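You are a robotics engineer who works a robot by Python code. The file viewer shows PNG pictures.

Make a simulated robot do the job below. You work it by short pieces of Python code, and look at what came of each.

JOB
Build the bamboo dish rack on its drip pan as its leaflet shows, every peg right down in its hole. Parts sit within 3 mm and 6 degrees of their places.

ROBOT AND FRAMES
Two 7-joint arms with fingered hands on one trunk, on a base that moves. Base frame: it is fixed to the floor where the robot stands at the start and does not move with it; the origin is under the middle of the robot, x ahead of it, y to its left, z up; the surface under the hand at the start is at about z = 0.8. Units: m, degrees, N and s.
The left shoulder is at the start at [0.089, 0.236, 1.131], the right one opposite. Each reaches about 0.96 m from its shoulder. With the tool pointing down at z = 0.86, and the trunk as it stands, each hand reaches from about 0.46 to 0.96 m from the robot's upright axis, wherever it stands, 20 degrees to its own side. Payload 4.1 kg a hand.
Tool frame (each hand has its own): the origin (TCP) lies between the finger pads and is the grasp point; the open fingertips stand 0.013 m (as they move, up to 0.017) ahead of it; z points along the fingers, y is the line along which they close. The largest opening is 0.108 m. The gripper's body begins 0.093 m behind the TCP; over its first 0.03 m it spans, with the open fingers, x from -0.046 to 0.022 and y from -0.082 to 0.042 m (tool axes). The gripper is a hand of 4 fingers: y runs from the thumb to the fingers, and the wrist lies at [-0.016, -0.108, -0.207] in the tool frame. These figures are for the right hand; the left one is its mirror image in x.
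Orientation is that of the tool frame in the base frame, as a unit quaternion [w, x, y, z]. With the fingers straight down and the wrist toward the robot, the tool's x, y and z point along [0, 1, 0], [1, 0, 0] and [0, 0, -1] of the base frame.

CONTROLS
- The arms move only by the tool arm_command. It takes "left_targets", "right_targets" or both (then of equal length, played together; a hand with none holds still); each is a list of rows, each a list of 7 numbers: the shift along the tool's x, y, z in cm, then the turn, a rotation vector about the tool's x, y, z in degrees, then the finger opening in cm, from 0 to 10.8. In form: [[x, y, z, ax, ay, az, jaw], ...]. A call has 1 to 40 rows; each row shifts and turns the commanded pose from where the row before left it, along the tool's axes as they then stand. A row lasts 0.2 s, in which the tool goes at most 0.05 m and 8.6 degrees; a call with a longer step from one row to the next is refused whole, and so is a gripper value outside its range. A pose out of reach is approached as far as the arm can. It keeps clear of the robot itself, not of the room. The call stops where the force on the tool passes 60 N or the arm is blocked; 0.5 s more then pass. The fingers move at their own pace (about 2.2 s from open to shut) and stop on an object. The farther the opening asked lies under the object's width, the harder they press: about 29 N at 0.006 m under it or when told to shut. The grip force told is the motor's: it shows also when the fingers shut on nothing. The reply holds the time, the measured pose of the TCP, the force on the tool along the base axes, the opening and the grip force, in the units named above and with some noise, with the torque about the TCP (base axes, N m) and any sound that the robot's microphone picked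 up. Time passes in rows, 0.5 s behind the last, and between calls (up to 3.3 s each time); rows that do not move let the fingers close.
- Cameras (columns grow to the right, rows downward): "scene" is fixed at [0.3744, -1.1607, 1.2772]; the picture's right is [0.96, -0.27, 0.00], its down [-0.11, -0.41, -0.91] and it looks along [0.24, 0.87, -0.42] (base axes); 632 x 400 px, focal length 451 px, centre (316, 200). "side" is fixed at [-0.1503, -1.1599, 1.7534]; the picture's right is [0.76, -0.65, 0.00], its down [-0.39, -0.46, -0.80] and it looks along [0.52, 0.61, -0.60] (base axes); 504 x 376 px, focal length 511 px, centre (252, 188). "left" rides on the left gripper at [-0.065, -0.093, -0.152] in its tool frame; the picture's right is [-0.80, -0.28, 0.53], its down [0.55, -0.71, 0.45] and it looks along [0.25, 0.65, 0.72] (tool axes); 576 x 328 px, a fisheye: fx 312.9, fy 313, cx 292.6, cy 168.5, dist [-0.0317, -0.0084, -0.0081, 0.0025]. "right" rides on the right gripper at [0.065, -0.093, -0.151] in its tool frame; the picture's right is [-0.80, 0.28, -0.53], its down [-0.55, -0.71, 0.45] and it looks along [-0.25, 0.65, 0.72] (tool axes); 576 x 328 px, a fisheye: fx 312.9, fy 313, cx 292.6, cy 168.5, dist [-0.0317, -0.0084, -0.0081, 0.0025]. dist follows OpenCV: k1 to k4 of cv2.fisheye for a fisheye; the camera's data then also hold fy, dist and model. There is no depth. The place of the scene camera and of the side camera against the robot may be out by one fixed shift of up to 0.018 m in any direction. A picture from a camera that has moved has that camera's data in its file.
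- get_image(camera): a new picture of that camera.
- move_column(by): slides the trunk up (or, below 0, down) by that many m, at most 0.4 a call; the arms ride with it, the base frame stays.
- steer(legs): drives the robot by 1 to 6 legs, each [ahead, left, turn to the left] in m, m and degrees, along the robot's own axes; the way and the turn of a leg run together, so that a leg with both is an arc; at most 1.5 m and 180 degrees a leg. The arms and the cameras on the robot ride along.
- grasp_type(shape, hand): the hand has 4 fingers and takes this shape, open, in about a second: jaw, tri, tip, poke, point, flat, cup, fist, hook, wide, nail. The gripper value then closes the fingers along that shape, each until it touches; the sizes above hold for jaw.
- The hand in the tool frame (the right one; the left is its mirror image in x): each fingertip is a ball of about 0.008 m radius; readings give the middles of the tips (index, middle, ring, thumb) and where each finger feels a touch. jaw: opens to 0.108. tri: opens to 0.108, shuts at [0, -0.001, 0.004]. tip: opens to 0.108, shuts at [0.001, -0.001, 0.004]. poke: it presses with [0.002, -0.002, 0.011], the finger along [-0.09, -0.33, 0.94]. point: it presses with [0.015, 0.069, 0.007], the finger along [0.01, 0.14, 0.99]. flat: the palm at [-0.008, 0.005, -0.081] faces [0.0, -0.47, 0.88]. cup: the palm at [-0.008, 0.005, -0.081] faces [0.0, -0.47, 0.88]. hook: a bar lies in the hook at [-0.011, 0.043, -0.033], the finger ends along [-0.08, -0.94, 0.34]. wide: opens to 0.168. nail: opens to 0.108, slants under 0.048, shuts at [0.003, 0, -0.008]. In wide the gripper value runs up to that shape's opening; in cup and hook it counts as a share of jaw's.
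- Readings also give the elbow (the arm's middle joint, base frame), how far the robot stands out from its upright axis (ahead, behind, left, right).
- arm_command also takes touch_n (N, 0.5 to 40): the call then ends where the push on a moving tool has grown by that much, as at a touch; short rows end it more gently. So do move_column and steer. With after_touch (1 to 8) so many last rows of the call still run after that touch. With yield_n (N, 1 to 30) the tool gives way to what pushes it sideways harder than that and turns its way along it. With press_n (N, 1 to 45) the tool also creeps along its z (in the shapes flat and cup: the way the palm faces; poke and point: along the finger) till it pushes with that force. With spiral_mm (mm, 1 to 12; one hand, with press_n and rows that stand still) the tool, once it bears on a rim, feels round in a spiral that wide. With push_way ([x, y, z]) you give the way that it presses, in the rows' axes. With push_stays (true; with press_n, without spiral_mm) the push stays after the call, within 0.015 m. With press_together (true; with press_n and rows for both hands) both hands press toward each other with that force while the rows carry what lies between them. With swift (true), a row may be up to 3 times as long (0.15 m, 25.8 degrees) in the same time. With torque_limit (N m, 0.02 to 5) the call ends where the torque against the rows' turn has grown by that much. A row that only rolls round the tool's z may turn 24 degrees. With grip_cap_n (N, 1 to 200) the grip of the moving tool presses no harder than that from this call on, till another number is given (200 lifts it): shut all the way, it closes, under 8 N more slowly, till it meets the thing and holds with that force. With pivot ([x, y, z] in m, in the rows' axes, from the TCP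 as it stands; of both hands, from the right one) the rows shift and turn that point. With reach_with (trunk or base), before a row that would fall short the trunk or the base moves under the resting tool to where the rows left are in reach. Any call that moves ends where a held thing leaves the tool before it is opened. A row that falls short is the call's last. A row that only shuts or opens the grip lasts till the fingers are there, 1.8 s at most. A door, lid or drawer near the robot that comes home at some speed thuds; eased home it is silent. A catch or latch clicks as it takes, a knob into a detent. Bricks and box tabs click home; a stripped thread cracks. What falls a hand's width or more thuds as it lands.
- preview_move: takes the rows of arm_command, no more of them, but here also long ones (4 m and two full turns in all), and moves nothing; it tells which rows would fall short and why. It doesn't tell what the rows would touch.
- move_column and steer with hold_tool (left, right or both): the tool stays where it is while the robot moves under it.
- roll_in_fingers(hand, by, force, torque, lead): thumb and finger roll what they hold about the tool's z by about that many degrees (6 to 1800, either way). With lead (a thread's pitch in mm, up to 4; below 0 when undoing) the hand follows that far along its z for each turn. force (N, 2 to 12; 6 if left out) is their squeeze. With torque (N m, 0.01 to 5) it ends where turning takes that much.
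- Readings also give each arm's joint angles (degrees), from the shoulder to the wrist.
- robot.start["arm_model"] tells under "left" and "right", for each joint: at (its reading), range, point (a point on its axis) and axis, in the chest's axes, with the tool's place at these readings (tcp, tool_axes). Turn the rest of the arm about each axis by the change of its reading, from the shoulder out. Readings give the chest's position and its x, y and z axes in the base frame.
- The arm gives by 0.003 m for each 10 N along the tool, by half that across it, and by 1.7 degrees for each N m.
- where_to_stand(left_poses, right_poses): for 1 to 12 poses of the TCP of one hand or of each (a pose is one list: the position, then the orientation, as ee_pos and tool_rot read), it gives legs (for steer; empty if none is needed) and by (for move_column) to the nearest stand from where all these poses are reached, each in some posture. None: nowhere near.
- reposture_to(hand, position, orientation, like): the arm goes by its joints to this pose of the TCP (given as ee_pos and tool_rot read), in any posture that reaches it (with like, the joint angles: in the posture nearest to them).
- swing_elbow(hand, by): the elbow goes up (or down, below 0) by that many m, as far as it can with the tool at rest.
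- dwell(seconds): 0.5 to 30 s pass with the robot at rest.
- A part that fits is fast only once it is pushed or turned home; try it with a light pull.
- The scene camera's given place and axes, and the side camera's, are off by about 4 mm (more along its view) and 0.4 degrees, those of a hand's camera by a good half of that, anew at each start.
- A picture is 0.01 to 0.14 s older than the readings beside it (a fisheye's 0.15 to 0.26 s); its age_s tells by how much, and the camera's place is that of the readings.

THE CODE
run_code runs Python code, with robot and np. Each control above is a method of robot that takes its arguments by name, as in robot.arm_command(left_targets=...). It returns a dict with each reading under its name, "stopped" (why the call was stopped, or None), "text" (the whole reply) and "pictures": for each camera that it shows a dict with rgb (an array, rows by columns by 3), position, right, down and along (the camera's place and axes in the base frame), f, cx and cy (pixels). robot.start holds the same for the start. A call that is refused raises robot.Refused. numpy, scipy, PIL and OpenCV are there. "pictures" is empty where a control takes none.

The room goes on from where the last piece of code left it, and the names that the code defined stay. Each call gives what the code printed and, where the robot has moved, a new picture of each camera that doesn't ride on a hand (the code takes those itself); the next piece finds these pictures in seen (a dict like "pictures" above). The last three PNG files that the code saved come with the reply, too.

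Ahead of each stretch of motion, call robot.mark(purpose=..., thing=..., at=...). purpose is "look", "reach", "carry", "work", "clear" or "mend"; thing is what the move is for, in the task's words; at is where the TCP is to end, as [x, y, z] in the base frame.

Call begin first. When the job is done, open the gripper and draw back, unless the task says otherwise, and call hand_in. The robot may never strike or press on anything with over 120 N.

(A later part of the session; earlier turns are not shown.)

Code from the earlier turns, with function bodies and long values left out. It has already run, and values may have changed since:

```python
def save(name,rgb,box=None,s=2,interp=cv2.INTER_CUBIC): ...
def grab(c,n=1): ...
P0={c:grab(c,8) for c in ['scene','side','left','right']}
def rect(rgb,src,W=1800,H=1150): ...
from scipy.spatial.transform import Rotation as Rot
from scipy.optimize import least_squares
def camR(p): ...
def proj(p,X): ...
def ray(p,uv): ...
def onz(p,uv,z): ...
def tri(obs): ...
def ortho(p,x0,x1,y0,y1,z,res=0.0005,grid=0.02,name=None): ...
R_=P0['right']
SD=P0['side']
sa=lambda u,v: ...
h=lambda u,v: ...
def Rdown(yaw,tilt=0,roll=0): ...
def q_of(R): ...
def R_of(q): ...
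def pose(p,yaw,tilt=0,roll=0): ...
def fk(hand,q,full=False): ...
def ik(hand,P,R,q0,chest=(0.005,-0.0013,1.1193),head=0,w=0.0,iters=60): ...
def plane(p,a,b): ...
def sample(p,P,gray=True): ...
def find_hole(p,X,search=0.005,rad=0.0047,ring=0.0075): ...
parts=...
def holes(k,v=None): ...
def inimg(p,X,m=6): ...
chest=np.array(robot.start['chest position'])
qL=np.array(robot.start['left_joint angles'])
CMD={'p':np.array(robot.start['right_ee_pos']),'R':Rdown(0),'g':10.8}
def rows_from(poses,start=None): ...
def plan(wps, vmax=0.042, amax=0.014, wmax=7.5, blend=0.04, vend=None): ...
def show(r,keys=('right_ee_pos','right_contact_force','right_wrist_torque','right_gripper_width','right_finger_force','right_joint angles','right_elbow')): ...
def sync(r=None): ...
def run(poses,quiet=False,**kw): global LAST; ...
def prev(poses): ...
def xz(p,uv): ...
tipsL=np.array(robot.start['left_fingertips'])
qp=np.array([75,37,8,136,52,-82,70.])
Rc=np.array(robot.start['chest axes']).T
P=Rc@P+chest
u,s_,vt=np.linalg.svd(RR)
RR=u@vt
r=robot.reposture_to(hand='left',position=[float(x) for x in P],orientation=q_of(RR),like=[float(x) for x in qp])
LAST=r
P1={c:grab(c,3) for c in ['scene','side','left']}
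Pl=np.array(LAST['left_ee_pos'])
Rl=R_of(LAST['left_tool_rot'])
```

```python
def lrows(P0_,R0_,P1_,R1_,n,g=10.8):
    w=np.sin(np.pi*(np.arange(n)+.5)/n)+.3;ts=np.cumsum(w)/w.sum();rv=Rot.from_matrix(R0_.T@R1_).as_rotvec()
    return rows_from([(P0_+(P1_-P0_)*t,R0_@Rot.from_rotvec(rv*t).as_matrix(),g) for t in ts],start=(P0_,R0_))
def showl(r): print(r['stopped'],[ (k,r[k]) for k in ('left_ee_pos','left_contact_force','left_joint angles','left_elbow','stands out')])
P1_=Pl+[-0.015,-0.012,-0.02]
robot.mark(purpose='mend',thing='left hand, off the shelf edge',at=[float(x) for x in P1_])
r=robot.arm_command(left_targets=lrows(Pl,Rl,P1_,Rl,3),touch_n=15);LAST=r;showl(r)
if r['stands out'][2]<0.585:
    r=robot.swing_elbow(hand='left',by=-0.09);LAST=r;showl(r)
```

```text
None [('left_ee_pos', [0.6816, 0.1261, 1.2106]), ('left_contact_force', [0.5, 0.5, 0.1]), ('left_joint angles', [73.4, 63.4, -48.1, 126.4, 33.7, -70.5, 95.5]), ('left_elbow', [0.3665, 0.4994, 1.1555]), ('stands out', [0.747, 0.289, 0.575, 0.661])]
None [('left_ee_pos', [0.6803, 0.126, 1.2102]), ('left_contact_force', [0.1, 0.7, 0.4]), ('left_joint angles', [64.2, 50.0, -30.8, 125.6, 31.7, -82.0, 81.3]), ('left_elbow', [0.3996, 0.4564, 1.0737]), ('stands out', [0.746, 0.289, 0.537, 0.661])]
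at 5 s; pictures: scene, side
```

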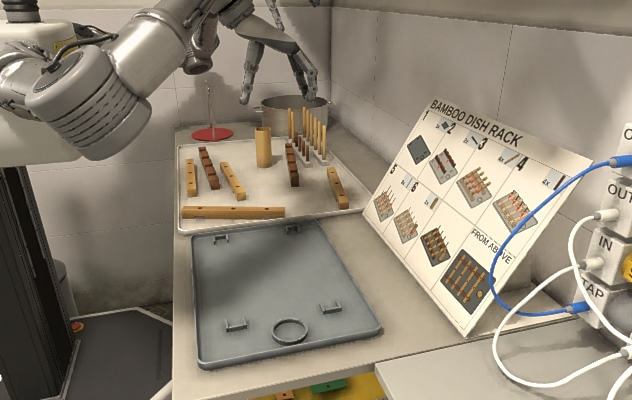

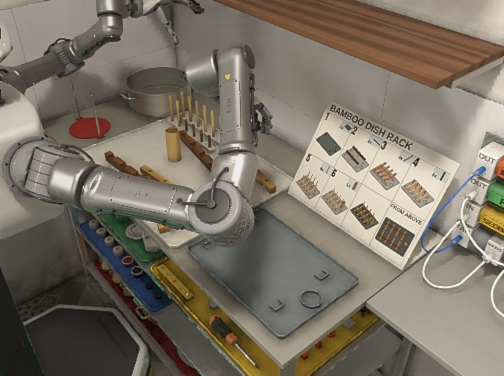

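```python
def fkw(hand,q,full=False):
    Rc=np.array(LAST['chest axes']).T;c=np.array(LAST['chest position'])
    P,RR,pts,axs=fk(hand,q,True);RR=Rc@RR;u,s_,vt=np.linalg.svd(RR)
    return (Rc@P+c,u@vt,pts@Rc.T+c) if full else (Rc@P+c,u@vt)
def simtrack(hand,q,poses):
    q=np.array(q,float);out=[];Rc=np.array(LAST['chest axes']).T;c=np.array(LAST['chest position'])
    for P,R,g in poses:
        for it in range(6):
            p,r,pts,axs=fk(hand,q,True)
            e=np.r_[Rc.T@(P-c)-p,0.3*Rot.from_matrix(Rc.T@R@r.T).as_rotvec()];J=np.r_[np.cross(axs,p-pts).T,0.3*axs.T]
            q=q+np.degrees(J.T@np.linalg.solve(J@J.T+1e-5*np.eye(6),e))
        out.append((q.copy(),Rc@pts[3]+c))
    return out
q0=np.array(LAST['left_joint angles']);q1=np.array([69,45,-20,136,56,-88,80.]);qp=np.array([73,38,12,134,56,-78,72.])
Pl=np.array(LAST['left_ee_pos']);Rl=R_of(LAST['left_tool_rot'])
sv=dict(CMD);CMD.update(p=Pl,R=Rl,g=10.8)
lp=plan([fkw('left',q1)+(10.8,),fkw('left',qp)+(10.8,)],vmax=0.035,wmax=6.5);CMD.update(sv)
hp=np.array([[-.01,.078,-.02],[.03,.078,-.02],[-.01,.07,.01],[.03,.07,.01],[0,.075,-.04],[0,-.06,.01]])
for (P,R,g),(q,el) in zip(lp,simtrack('left',q0,lp)):
    X=hp@R.T+P;i=X[:,0].argmax();print(np.round(P,3),'front',np.round(X[i],3),np.round(q),np.round(el,3))
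print(robot.preview_move(left_targets=rows_from(lp,(Pl,Rl)))['text'])
```

```text
[0.672 0.121 1.212] front [0.74  0.153 1.229] [ 65.  50. -31. 126.  33. -82.  81.] [0.399 0.454 1.074]
[0.653 0.109 1.217] front [0.722 0.137 1.233] [ 65.  50. -29. 128.  37. -82.  81.] [0.4   0.455 1.079]
[0.624 0.091 1.225] front [0.696 0.113 1.239] [ 66.  50. -28. 131.  43. -83.  81.] [0.402 0.454 1.086]
[0.595 0.073 1.233] front [0.669 0.09  1.244] [ 68.  50. -26. 133.  48. -84.  81.] [0.405 0.451 1.094]
[0.566 0.057 1.243] front [0.641 0.067 1.253] [ 69.  50. -24. 135.  54. -84.  82.] [0.408 0.448 1.101]
[0.543 0.055 1.267] front [0.618 0.061 1.279] [ 69.  50. -20. 137.  57. -82.  82.] [0.406 0.451 1.107]
[0.531 0.067 1.298] front [0.606 0.072 1.313] [ 69.  51. -15. 138.  58. -79.  82.] [0.401 0.459 1.107]
[0.521 0.079 1.328] front [0.595 0.084 1.348] [ 68.  52. -11. 138.  58. -77.  81.] [0.396 0.465 1.107]
[0.51  0.091 1.359] front [0.583 0.097 1.383] [ 68.  52.  -7. 138.  59. -74.  81.] [0.393 0.469 1.107]
[0.5   0.104 1.39 ] front [0.571 0.109 1.418] [ 68.  52.  -3. 137.  59. -72.  80.] [0.392 0.47  1.108]
[0.489 0.116 1.42 ] front [0.559 0.123 1.452] [ 68.  52.   0. 136.  58. -70.  80.] [0.393 0.47  1.109]
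[0.479 0.129 1.451] front [0.547 0.136 1.487] [ 68.  51.   3. 135.  58. -67.  80.] [0.395 0.467 1.112]
[0.472 0.137 1.472] front [0.538 0.145 1.51 ] [ 69.  51.   5. 134.  57. -66.  80.] [0.397 0.464 1.115]
[0.469 0.14  1.481] front [0.535 0.149 1.52 ] [ 69.  50.   5. 134.  57. -65.  79.] [0.399 0.463 1.116]
every row is in reach
left fingertips at the last pose, as now bent (base frame): [[0.499, 0.138, 1.534], [0.514, 0.146, 1.525], [0.525, 0.157, 1.516], [0.44, 0.138, 1.426]]
at 5 s; pictures: scene, side
```

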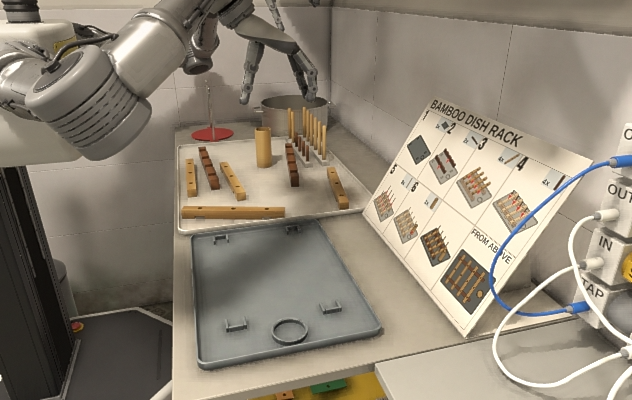

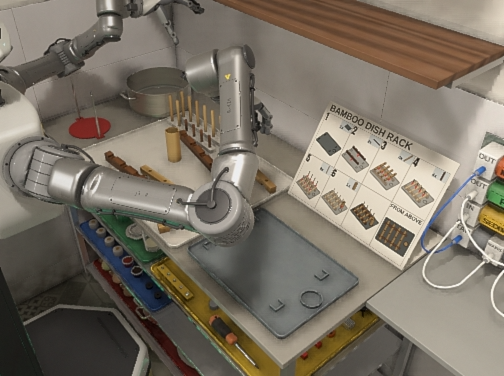

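```python
robot.mark(purpose='clear',thing='left hand, out of the way over the parts tray',at=[float(x) for x in lp[-1][0]])
rws=rows_from(lp,(Pl,Rl))
r=robot.arm_command(left_targets=rws[:6]);LAST=r;showl(r)
if r['stands out'][2]<0.548 and not r['stopped']:
    r=robot.arm_command(left_targets=rws[6:]);LAST=r;showl(r)
```

```text
None [('left_ee_pos', [0.5433, 0.0566, 1.2661]), ('left_contact_force', [-0.3, 0.4, -0.3]), ('left_joint angles', [69.1, 50.1, -18.9, 137.7, 57.5, -82.5, 82.0]), ('left_elbow', [0.4058, 0.4532, 1.1067]), ('stands out', [0.619, 0.289, 0.533, 0.661])]
None [('left_ee_pos', [0.4699, 0.1416, 1.4815]), ('left_contact_force', [-0.1, 0.5, 1.2]), ('left_joint angles', [69.6, 51.0, 5.9, 134.4, 57.6, -65.0, 79.9]), ('left_elbow', [0.3988, 0.4664, 1.118]), ('stands out', [0.61, 0.289, 0.545, 0.661])]
at 9 s; pictures: scene, side
```

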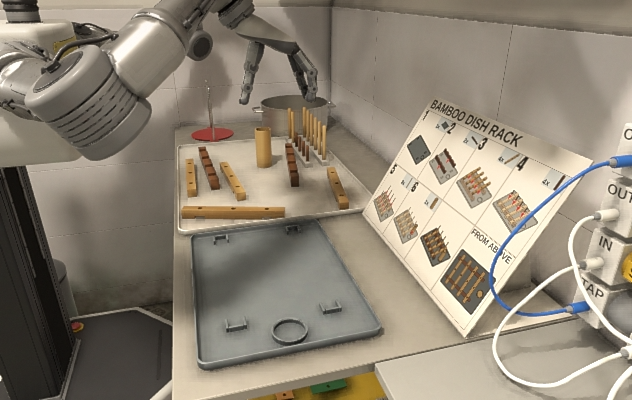

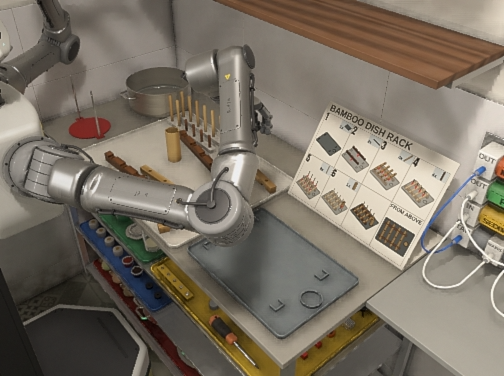

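```python
def sim(pl,q=None,every=3):
    o=simtrack('right',LAST['right_joint angles'] if q is None else q,pl)
    for i,(q,el) in enumerate(o):
        if i%every==every-1 or i==len(o)-1: print('   ',np.round(pl[i][0],3),np.round(q),np.round(el,3))
    return o[-1][0]
def mark(p,t,at): robot.mark(purpose=p,thing=t,at=[float(x) for x in at])
VIEWS=[]
def look(n=3,cams=('right',)):
    o={}
    for c in cams:
        p=grab(c,n);p['cam']=c;p['cmd']=(CMD['p'].copy(),CMD['R'].copy());p['meas']=(np.array(LAST['right_ee_pos']),R_of(LAST['right_tool_rot']));p['tips']=np.array(LAST['right_fingertips']);p['id']=len(VIEWS);VIEWS.append(p);o[c]=p
    return o if len(cams)>1 else o[cams[0]]
for c in P0:
    P0[c]['cam']=c;P0[c]['id']=len(VIEWS);VIEWS.append(P0[c])
P0['right']['meas']=(np.array(robot.start['right_ee_pos']),R_of(robot.start['right_tool_rot']));P0['right']['tips']=np.array(robot.start['right_fingertips'])
pl=plan([([.622,-.005,.925],Rdown(-8.7),3.8)])
sim(pl);o=prev(pl)
if 'every row is in reach' in o['text']:
    mark('reach','dark rail (far one on the tray)',pl[-1][0]);run(pl+[pl[-1]])
    v=look(4,('right','scene'));save('a.png',v['right']['rgb'],None,2.5);save('b.png',v['scene']['rgb'],(165,40,385,240),6)
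```

```text
[ 0.545 -0.256  1.057] [  61.   70.  -25.  117. -110.   98. -128.] [ 0.312 -0.547  1.13 ]
    [ 0.575 -0.158  1.006] [  67.   54.  -37.  115. -122.  103. -116.] [ 0.39 -0.47  1.1 ]
    [ 0.605 -0.061  0.954] [  71.   39.  -46.  107. -133.  104. -109.] [ 0.44  -0.38   1.072]
    [ 0.622 -0.005  0.925] [  72.   31.  -49.   99. -138.  103. -106.] [ 0.455 -0.325  1.059]
12 rows: every row is in reach
right fingertips at the last pose, as now bent (base frame): [[0.683, -0.005, 0.923], [0.681, -0.024, 0.923], [0.678, -0.042, 0.927], [0.56, -0.002, 0.925]]
t 12.3 stopped: None | ee_pos=[0.6218, -0.0053, 0.9273] contact_force=[0.5, 0.1, 0.5] wrist_torque=[0.01, 0.01, 0.0] gripper_width=0.0391 finger_force=0.0 joint angles=[77.0, 33.3, -55.6, 99.4, -132.8, 100.1, -101.6] elbow=[0.4596, -0.3301, 1.0896]
    ["right joints allow a turn about the tool's z of: [310.0, -60.0]", 'stops so far: 1, the hardest at 78 N']
    err mm [-0.2 -0.3  2.3] deg [0.  0.  0.1]
at 12 s; pictures: scene, side, a.png, b.png
```

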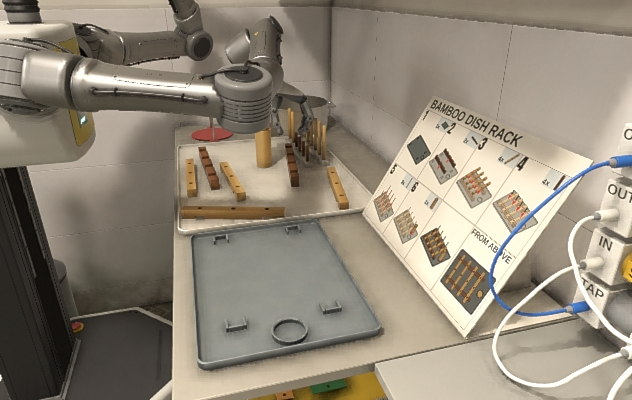

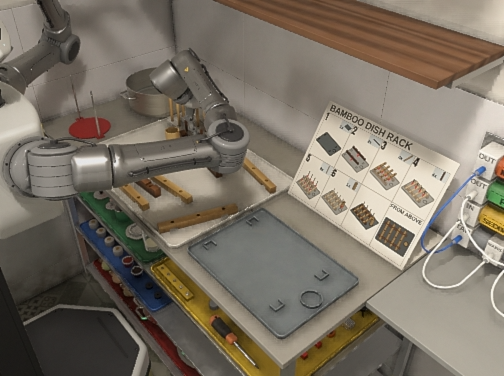

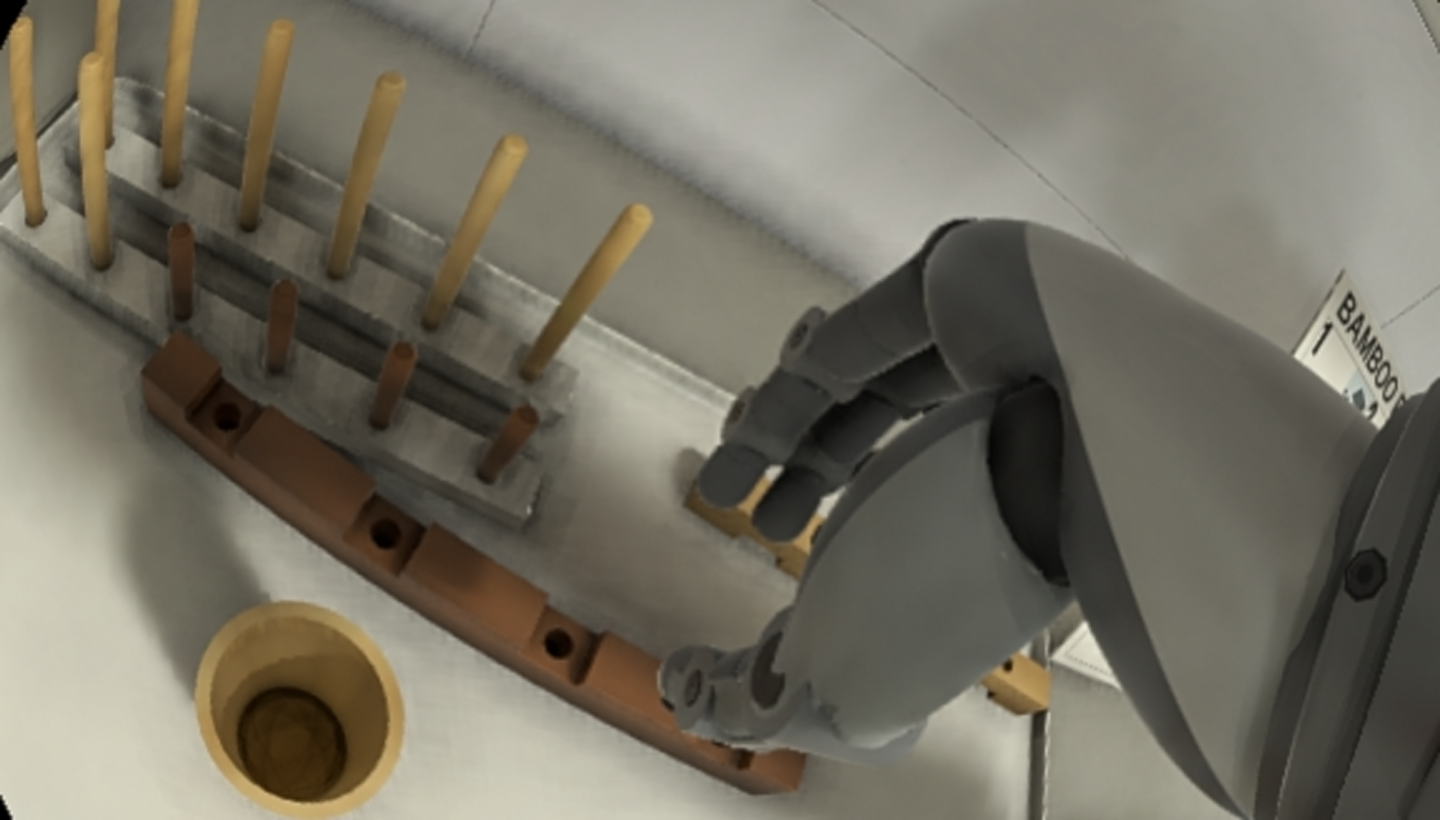

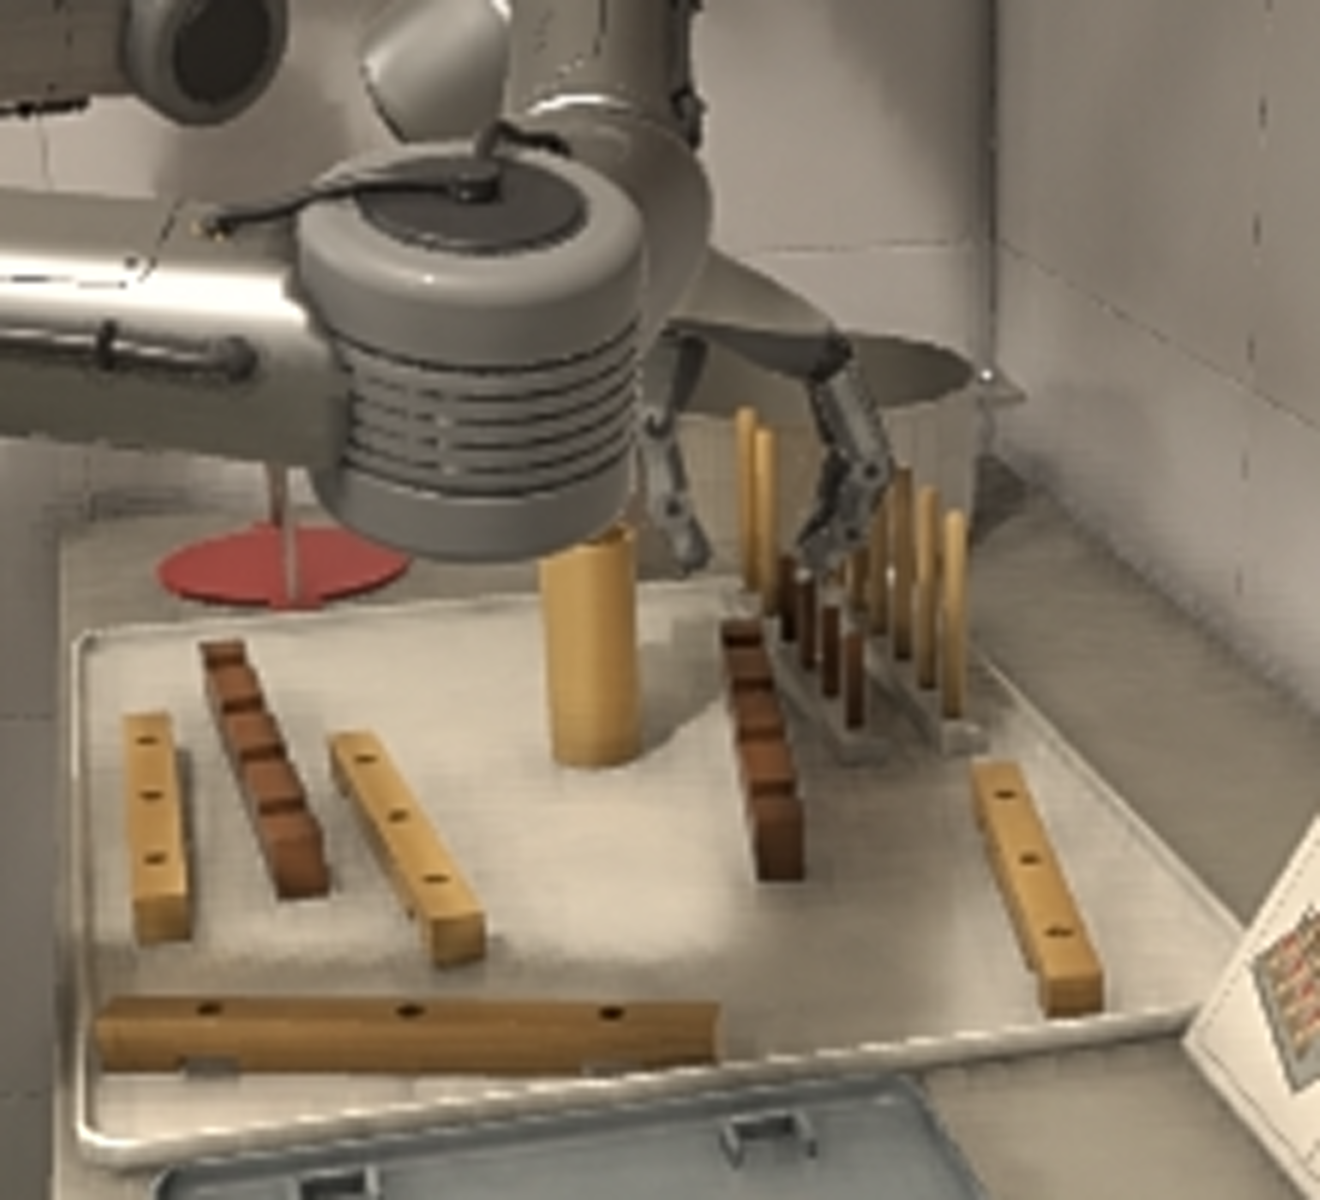

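```python
PR={};PRI={}
def addp(n,val,sig,mean=None):
    PR[n]=np.array(val,float).ravel();PRI[n]=(PR[n].copy() if mean is None else np.array(mean,float),np.broadcast_to(np.array(sig,float),PR[n].shape).copy())
for c,(st,sr) in {'right':(.0018,.25),'left':(.0018,.25),'scene':(.006,.35),'side':(.006,.35)}.items(): addp('cam_'+c,np.zeros(6),[st]*3+[sr]*3)
for k in parts: addp(k,parts[k][:3],[.02,.02,5])
addp('zs',[.829],.005);addp('zr',[.828],.005)
OBS=[]
def cal(p,pr=None):
    pr=PR if pr is None else pr
    d=pr['cam_'+p['cam']].copy()
    if 'v%d'%p['id'] in pr: d=d+pr['v%d'%p['id']]
    R=camR(p);q=dict(p);q['position']=p['position']+R.T@d[:3]
    R2=Rot.from_rotvec(d[3:],degrees=True).as_matrix()@R;q['right'],q['down'],q['along']=R2;return q
def holeX(k,i):
    return lambda pr: holes(k[0],list(pr[k])+[pr['zr' if k[0] in 'FN' else 'zs'][0]])[i]
def addobs(p,uv,f,sig,tag):
    if p['cam'] in('right','left') and 'v%d'%p['id'] not in PR: addp('v%d'%p['id'],np.zeros(6),[.0003]*3+[.04]*3)
    OBS.append((p['id'],np.array(uv,float),f,sig,tag))
def solve(verbose=True,fixed=()):
    names=[n for n in PR if n not in fixed];sz=[len(PR[n]) for n in names];idx=np.r_[0,np.cumsum(sz)]
    sc=np.concatenate([PRI[n][1] for n in names]);mu=np.concatenate([PRI[n][0] for n in names])
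    def un(x):
        x=x*sc+mu;d=dict(PR);d.update({n:x[idx[i]:idx[i+1]] for i,n in enumerate(names)});return d
    byv={}
    for o in OBS: byv.setdefault(o[0],[]).append(o)
    def res(x):
        pr=un(x);out=[]
        for vid,os in byv.items():
            e=(proj(cal(VIEWS[vid],pr),np.array([o[2](pr) for o in os]))-np.array([o[1] for o in os]))/np.array([o[3] for o in os])[:,None]
            out.append(e.ravel())
        e=np.concatenate(out);e=np.sign(e)*np.sqrt(8*(np.sqrt(1+e*e/4)-1))
        return np.r_[e,x]
    x0=(np.concatenate([PR[n] for n in names])-mu)/sc
    s=least_squares(res,x0,method='lm',max_nfev=len(x0)*15);PR.update(un(s.x))
    sd=np.sqrt(np.diag(np.linalg.inv(s.jac.T@s.jac)))*sc
    global SDV;SDV={n:sd[idx[i]:idx[i+1]] for i,n in enumerate(names)}
    if verbose:
        print('chi2 %.1f n %d'%(2*s.cost,2*len(OBS)))
        for n in names:
            if n[0]!='v' and (verbose is True or n in verbose): print('  ',n,PR[n],'+-',SDV[n])
        for o in OBS:
            e=proj(cal(VIEWS[o[0]]),o[2](PR))-o[1]
            if np.abs(e).max()>2.5*o[3]: print('   out',o[0],o[4],np.round(e,2))
def detect(p,lst,search=0.004,sig=None,thr=0.2,add=True):
    q=cal(p)
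    for k,i in lst:
        f=holeX(k,i);X=f(PR)
        if not inimg(q,X): continue
        uv,s,Y=find_hole(q,X,search)
        print('  ',p['cam'],k,i,np.round(uv,1),'%.2f'%s,np.round((Y-X)*1000,1))
        if s>thr and add: addobs(p,uv,f,sig or (0.3 if p['cam'] in('right','left') else 0.25),(k,i))
al=lambda ks:[(k,i) for k in ks for i in range(4 if k[0] in 'FN' else 3)]
PR['A']=np.array([.349,.020,90.])
detect(P0['scene'],al('ABCD'),0.007);detect(P0['left'],[('D',1),('D',2)]+al('F'),0.006);detect(P0['right'],[('B',0),('C',1),('C',2)]+al('DF'))
sd1=look(6,('side',));detect(sd1,al('BCD'),0.012,thr=0.16,sig=.35)
detect(v['right'],[('F',1),('F',2),('F',3)])
solve()
```

```text
scene A 0 [190.9 183.3] 0.28 [-0.5 -1.1  0. ]
   scene A 1 [190.4 172.6] 0.28 [-0.3  0.3  0. ]
   scene A 2 [189.5 163.5] 0.25 [-1.2 -1.7  0. ]
   scene B 0 [237.7 186.5] 0.28 [0.2 1.  0. ]
   scene B 1 [231.4 176. ] 0.25 [-0.8  1.1  0. ]
   scene B 2 [225.9 166.6] 0.26 [-1.2  1.4  0. ]
   scene C 0 [200.  208.2] 0.37 [-1.1  1.2  0. ]
   scene C 1 [233.2 208.5] 0.36 [-0.8  0.9  0. ]
   scene C 2 [266.9 208.8] 0.39 [0.1 0.6 0. ]
   scene D 0 [341.4 195.4] 0.26 [0.9 1.5 0. ]
   scene D 1 [336.7 183.3] 0.35 [1.2 1.2 0. ]
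   scene D 2 [332.5 172.5] 0.28 [1.2 1.3 0. ]
   left D 1 [559.  113.1] 0.61 [-3.   2.4  0. ]
   left D 2 [515.4 139.1] 0.69 [-2.5  1.6  0. ]
   left F 0 [559.6 216.8] 0.77 [-2.3  1.8  0. ]
   left F 1 [506.6 249.2] 0.83 [-2.1  1.3  0. ]
   left F 2 [445.3 279.2] 0.77 [-1.9  0.6  0. ]
   left F 3 [382.  303.6] 0.65 [-1.5 -0.1  0. ]
   right B 0 [ 36.7 238.7] 0.53 [ 1.2 -0.6  0. ]
   right C 1 [102.9 311. ] 0.71 [ 0.5 -0.2  0. ]
   right C 2 [141.3 274.1] 0.63 [ 0.  -0.6  0. ]
   right D 0 [188.7 162.4] 0.54 [ 0.3 -0.5  0. ]
   right D 1 [154.6 130.8] 0.53 [ 0.5 -0.8  0. ]
   right D 2 [124.4 101.3] 0.41 [ 1.1 -1.4  0. ]
   right F 0 [ 77.4 138.3] 0.42 [1.1 0.1 0. ]
   right F 1 [ 53.6 110.1] 0.46 [ 1.1 -1.1  0. ]
   right F 2 [34.5 84.8] 0.42 [ 1.5 -1.3  0. ]
   right F 3 [19.4 63. ] 0.34 [ 1.8 -1.   0. ]
   side B 0 [180.5 191.3] 0.26 [4.8 6.5 0. ]
   side B 1 [165.2 180.8] 0.27 [5.8 6.2 0. ]
   side B 2 [147.9 172.7] 0.30 [-5.   2.9  0. ]
   side C 0 [172.4 222. ] 0.51 [4.8 6.5 0. ]
   side C 1 [198.3 215.1] 0.49 [4.5 5.8 0. ]
   side C 2 [223.5 208.7] 0.46 [3.6 3.9 0. ]
   side D 0 [266.5 180.5] 0.25 [3.2 2.3 0. ]
   side D 1 [253.4 168.4] 0.22 [2.9 3.4 0. ]
   side D 2 [242.1 157.4] 0.16 [3.5 0.4 0. ]
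   right F 1 [223.2 257.9] 0.79 [0.5 0.3 0. ]
   right F 2 [153.9 214.2] 0.73 [0.8 0.6 0. ]
   right F 3 [ 90.9 167.3] 0.66 [1.6 0.6 0. ]
chi2 44.9 n 80
   cam_right [-0.0003  0.0008  0.0003 -0.0613  0.2268 -0.0183] +- [0.0014 0.0014 0.0013 0.1645 0.1381 0.1049]
   cam_left [-0.0015 -0.0012 -0.0005 -0.0685  0.0947 -0.0024] +- [0.0014 0.0014 0.0013 0.1959 0.1989 0.1622]
   cam_scene [ 0.0016  0.0015  0.0043 -0.018   0.1282 -0.0341] +- [0.0035 0.0027 0.0027 0.1235 0.171  0.1068]
   cam_side [-0.0023  0.0076 -0.0015 -0.1484 -0.0354  0.2255] +- [0.0045 0.0044 0.0041 0.1646 0.1663 0.1798]
   A [ 0.3481  0.0192 90.3518] +- [0.0018 0.0024 0.3874]
   B [ 0.4522 -0.034  96.4879] +- [0.0016 0.0016 0.3648]
   C [  0.4371  -0.2316 -16.7732] +- [0.0015 0.0015 0.3367]
   D [ 0.7048 -0.155  80.6938] +- [0.0016 0.0014 0.2191]
   F [ 0.6305  0.0374 81.0116] +- [0.0014 0.0014 0.1492]
   N [ 0.397  0.09  93.5  ] +- [0.02 0.02 5.  ]
   zs [0.8278] +- [0.0014]
   zr [0.8275] +- [0.0013]
   out 6 ('B', 2) [ 1.65 -1.21]
at 12 s; pictures: none, as the robot has not moved
```

```python
OBS[:]=[o for o in OBS if not(o[0]==6 and o[4]==('B',2))]
for p in (P0['right'],v['right']):
    t,R=p['meas'];print(R.T@(p['position']-t),(camR(p)@R).ravel())
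print(LAST['right_fingertips'])
CMD['p']=CMD['p']+[0,0,.0022]
G=holeX('F',1)(PR);yaw=PR['F'][2]-90
G=np.array([G[0],G[1],.8205])+Rdown(yaw)@[0.002,0,0]
print(G,yaw)
pl=plan([(G+[0,0,.05],Rdown(yaw),3.8),(G,Rdown(yaw),3.8)],vmax=.025,amax=.008)
sim(pl)
mark('reach','dark rail (far one on the tray)',G)
r=run(pl+[pl[-1]])
w=look(3,('right','scene'));save('a.png',w['right']['rgb'],None,2.5)
if not r['stopped'] and np.linalg.norm(r['right_contact_force'])<3:
    r=run([(G,Rdown(yaw),1.0)]);print(r['right_fingertips'])
    w2=look(3,('right','scene'));save('b.png',w2['right']['rgb'],None,2.5);save('c.png',w2['scene']['rgb'],(220,80,360,210),8)
```

```text
[ 0.0635 -0.0927 -0.1515] [-0.7965  0.2842 -0.5337 -0.551  -0.7045  0.4473 -0.2489  0.6504  0.7177]
[ 0.0658 -0.0929 -0.1522] [-0.797   0.2857 -0.5321 -0.5512 -0.7042  0.4476 -0.2468  0.65    0.7187]
[[0.0086, 0.0263, 0.0041], [-0.0098, 0.0272, 0.0051], [-0.0264, 0.0284, 0.0006], [-0.0019, -0.0273, 0.0032]]
[0.6254 0.0048 0.8205] -8.988427315538686
    [0.624 0.    0.894] [  74.   32.  -58.   98. -136.   97. -101.] [ 0.459 -0.327  1.073]
    [0.625 0.005 0.836] [  70.   30.  -61.   96. -140.   93.  -99.] [ 0.453 -0.323  1.041]
    [0.625 0.005 0.82 ] [  69.   30.  -62.   96. -142.   92.  -99.] [ 0.451 -0.322  1.032]
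t 14.3 stopped: None | ee_pos=[0.6233, 0.0054, 0.8203] contact_force=[0.7, -0.1, 0.2] wrist_torque=[-0.01, 0.02, -0.04] gripper_width=0.0391 finger_force=0.1 joint angles=[69.3, 29.5, -62.2, 96.3, -141.9, 92.9, -98.5] elbow=[0.4518, -0.3205, 1.0331]
    ["right joints allow a turn about the tool's z of: [280.0, -60.0]", 'stops so far: 1, the hardest at 78 N']
    err mm [-2.1  0.6 -0.2] deg [-0.15  0.17  0.23]
t 15.8 stopped: None | ee_pos=[0.6232, 0.0055, 0.8204] contact_force=[-0.3, 0.8, 0.4] wrist_torque=[0.03, -0.01, 0.12] gripper_width=0.0149 finger_force=27.9 joint angles=[69.3, 29.5, -62.2, 96.3, -141.8, 92.8, -98.6] elbow=[0.4518, -0.3205, 1.0331]
    ["right joints allow a turn about the tool's z of: [280.0, -60.0]", 'stops so far: 1, the hardest at 78 N']
    err mm [-2.2  0.7 -0.1] deg [-0.15  0.17  0.23]
[[0.0071, 0.0152, 0.0035], [-0.0106, 0.0153, 0.0036], [-0.0274, 0.0141, -0.0001], [-0.0002, -0.0169, 0.0034]]
at 16 s; pictures: scene, side, a.png, b.png, c.png
```

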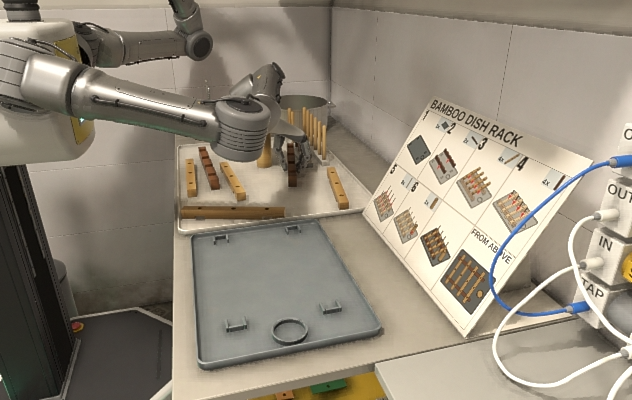

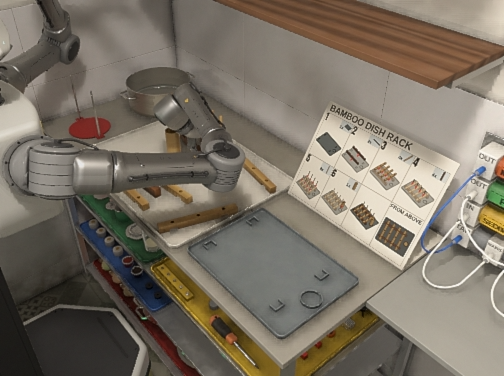

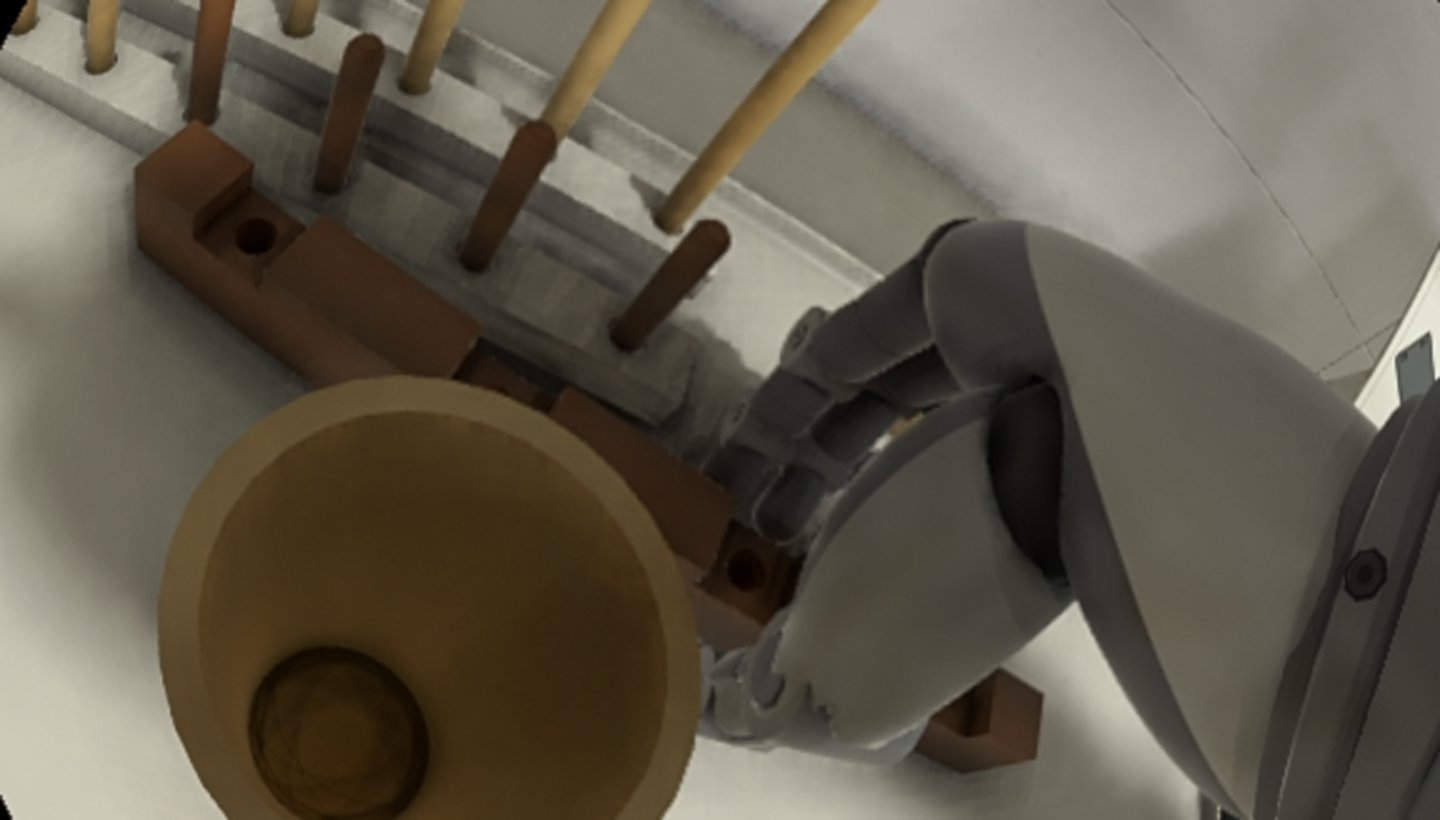

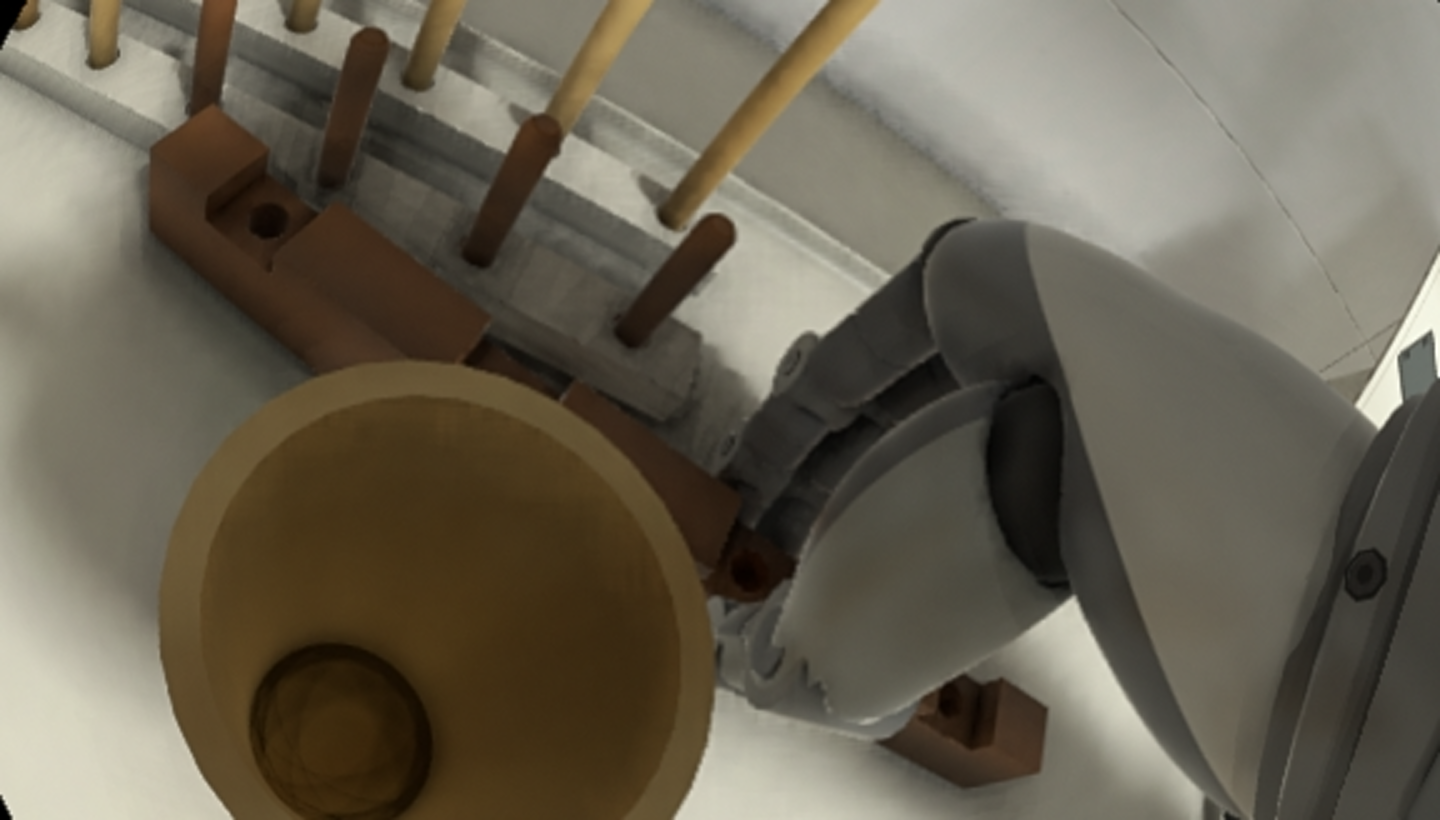

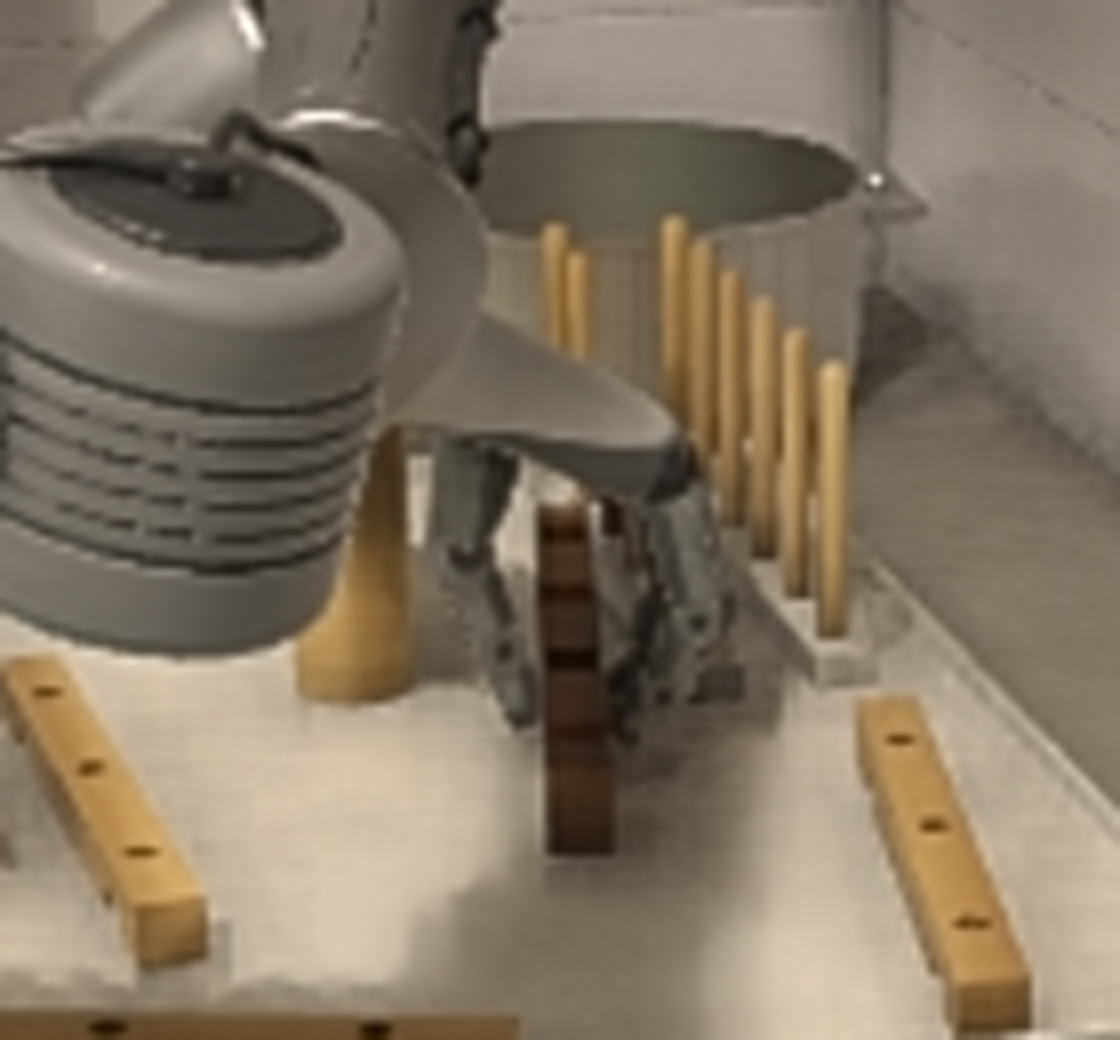

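```python
for p in (v['right'],w['right'],w2['right']):
    t,R=p['meas'];print(p['position'],p['age_s'],R.T@(p['position']-t),(camR(p)@R).ravel())
for i in range(4):
    p=robot.get_image(camera='right')['pictures']['right'];print(p['position'],p['along'],p['age_s'])
print(LAST['text'])
# pegs: track short peg tops
for p in (v['right'],w['right'],w2['right']):
    q=cal(p);print([np.round(proj(q,[.68,y,.866]),1) for y in (.044,.089,.134)],[np.round(proj(q,[.68,y,.82]),1) for y in (.044,.089,.134)])
detect(w['right'],[('F',1),('F',3)],add=False)
detect(w2['right'],[('F',0),('F',1),('F',3)],0.008,add=False)
```

```text
[0.5398 0.0736 1.0795] 0.249 [ 0.0658 -0.0929 -0.1522] [-0.797   0.2857 -0.5321 -0.5512 -0.7042  0.4476 -0.2468  0.65    0.7187]
[0.5424 0.084  0.9722] 0.241 [ 0.0649 -0.0923 -0.1519] [-0.798   0.2809 -0.5331 -0.5481 -0.706   0.4485 -0.2504  0.6501  0.7174]
[0.5427 0.0839 0.9732] 0.235 [ 0.0648 -0.0919 -0.1528] [-0.7967  0.2828 -0.5342 -0.5503 -0.7049  0.4476 -0.2499  0.6505  0.7172]
[0.5427 0.0839 0.9732] [ 0.6027 -0.3479 -0.7181] 0.235
[0.5427 0.0839 0.9732] [ 0.6027 -0.3479 -0.7181] 0.235
[0.5427 0.0839 0.9732] [ 0.6027 -0.3479 -0.7181] 0.235
[0.5427 0.0839 0.9732] [ 0.6027 -0.3479 -0.7181] 0.235
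time: 15.8
left_ee_pos: [0.4698, 0.1436, 1.4806]
left_tool_rot: [0.631, 0.68, 0.369, -0.058]
left_contact_force: [0.3, 0.0, 1.3]
left_mean force: [-0.22, -0.12, 0.03]
left_wrist_torque: [0.0, -0.01, 0.0]
left_gripper_width: 0.1079
left_finger_force: 0.1
left_shape: jaw
left_fingertips: [[-0.0093, 0.0605, 0.004], [0.0097, 0.0619, 0.004], [0.0283, 0.062, 0.0005], [0.0066, -0.0618, 0.0013]]
left_joint angles: [69.3, 50.9, 6.0, 134.7, 57.4, -65.1, 80.0]
left_elbow: [0.3988, 0.4664, 1.118]
right_ee_pos: [0.6232, 0.0055, 0.8204]
right_tool_rot: [0.0, 0.759, 0.651, -0.002]
right_contact_force: [-0.3, 0.8, 0.4]
right_mean force: [0.12, 0.07, 0.17]
right_wrist_torque: [0.03, -0.01, 0.12]
right_gripper_width: 0.0149
right_finger_force: 27.9
right_shape: jaw
right_fingertips: [[0.0071, 0.0152, 0.0035], [-0.0106, 0.0153, 0.0036], [-0.0274, 0.0141, -0.0001], [-0.0002, -0.0169, 0.0034]]
right_touch: [[0.0059, 0.0105, 0.004], [-0.0096, 0.0098, 0.0027], [-0.0265, 0.0085, 0.0004], [-0.0008, -0.0112, 0.0026]]
right_joint angles: [69.3, 29.5, -62.2, 96.3, -141.8, 92.8, -98.6]
right_elbow: [0.4518, -0.3205, 1.0331]
right joints allow a turn about the tool's z of: [280.0, -60.0]
trunk travel left (down, up): [-0.627, 0.313]
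robot x, y, heading: [0.0015, -0.0024, 0.0]
stands out: [0.681, 0.289, 0.546, 0.389]
chest position: [0.0045, 0.0006, 1.1196]
chest axes: [[1.0, 0.0, -0.0042], [0.0, 1.0, -0.001], [0.0042, 0.001, 1.0]]
stops so far: 1, the hardest at 78 N
[array([212.9, 167.1]), array([164.3, 142.2]), array([117.9, 117.6])] [array([197.1, 189.4]), array([154.7, 168.2]), array([114. , 146.6])]
[array([291. ,  91.3]), array([221.8,  51.7]), array([153.5,  16.5])] [array([254.4, 133.8]), array([194.9, 102.1]), array([136.9,  71.7])]
[array([290.1,  92.8]), array([221.1,  53.2]), array([153.1,  17.8])] [array([253.7, 134.9]), array([194.3, 103.2]), array([136.6,  72.7])]
   right F 1 [298.1 228.9] 0.59 [-1.5  0.7  0. ]
   right F 3 [102.5  95. ] 0.66 [-1.4 -1.2  0. ]
   right F 0 [379.4 279.6] 0.64 [-2.1 -1.1  0. ]
   right F 1 [301.8 233.6] 0.51 [-2.4 -3.   0. ]
   right F 3 [107.6  88.7] 0.56 [ 5.  -0.9  0. ]
at 16 s; pictures: none, as the robot has not moved
```

```python
g=1.0
p0=CMD['p'].copy();R0=CMD['R']
pl=plan([(p0+[-.003,-.002,.075],R0,g),([.60,-.22,.915],Rdown(-3),g),([.5535,-.492,.89],Rdown(2.2),g)],blend=[.035,.1],vmax=.04,amax=.01)
sim(pl);o=prev(pl)
if 'every row is in reach' in o['text']:
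    mark('carry','first dark rail to the far brackets of the drip pan',pl[-1][0]);r=run(pl+[pl[-1]]*2);print(r['right_fingertips'],r['right_touch'],r['right_mean force'])
    v=look(4,('right','scene','side'));save('a.png',v['right']['rgb'],None,2.5);save('b.png',v['scene']['rgb'],(175,150,400,385),5)
```

```text
[0.623 0.003 0.87 ] [  73.   31.  -59.   97. -138.   96. -100.] [ 0.456 -0.325  1.061]
    [ 0.612 -0.097  0.904] [  69.   47.  -55.  108. -131.   92. -106.] [ 0.42  -0.424  1.084]
    [ 0.599 -0.214  0.911] [  62.   65.  -50.  113. -124.   81. -117.] [ 0.342 -0.522  1.104]
    [ 0.581 -0.33   0.905] [  52.   82.  -47.  112. -116.   65. -131.] [ 0.245 -0.585  1.135]
    [ 0.562 -0.443  0.895] [  41.   95.  -47.  105. -101.   46. -152.] [ 0.166 -0.608  1.176]
    [ 0.554 -0.492  0.89 ] [  36.  100.  -48.  100.  -91.   38. -165.] [ 0.143 -0.61   1.19 ]
18 rows: every row is in reach
right fingertips at the last pose, as now bent (base frame): [[0.567, -0.485, 0.885], [0.568, -0.501, 0.885], [0.568, -0.518, 0.889], [0.535, -0.492, 0.886]]
t 21.1 stopped: None | ee_pos=[0.5525, -0.4898, 0.8904] contact_force=[0.3, -0.2, -2.1] wrist_torque=[-0.04, 0.01, -0.02] gripper_width=0.0149 finger_force=22.7 joint angles=[34.8, 100.2, -47.6, 101.3, -91.7, 38.1, -163.0] elbow=[0.1382, -0.6132, 1.1954]
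    ["right joints allow a turn about the tool's z of: [350.0, 0.0]", 'stops so far: 1, the hardest at 78 N']
    err mm [-1.   2.2  0.4] deg [ 0.08 -0.08 -0.26]
[[0.0084, 0.0148, 0.0039], [-0.0106, 0.0153, 0.0036], [-0.0269, 0.0146, -0.0004], [-0.0002, -0.0169, 0.0034]] [[0.0072, 0.0103, 0.004], [-0.0095, 0.0103, 0.0032], [-0.0271, 0.009, -0.0001], [-0.0013, -0.0124, 0.0031]] [-0.07, 0.16, -1.05]
at 21 s; pictures: scene, side, a.png, b.png
```

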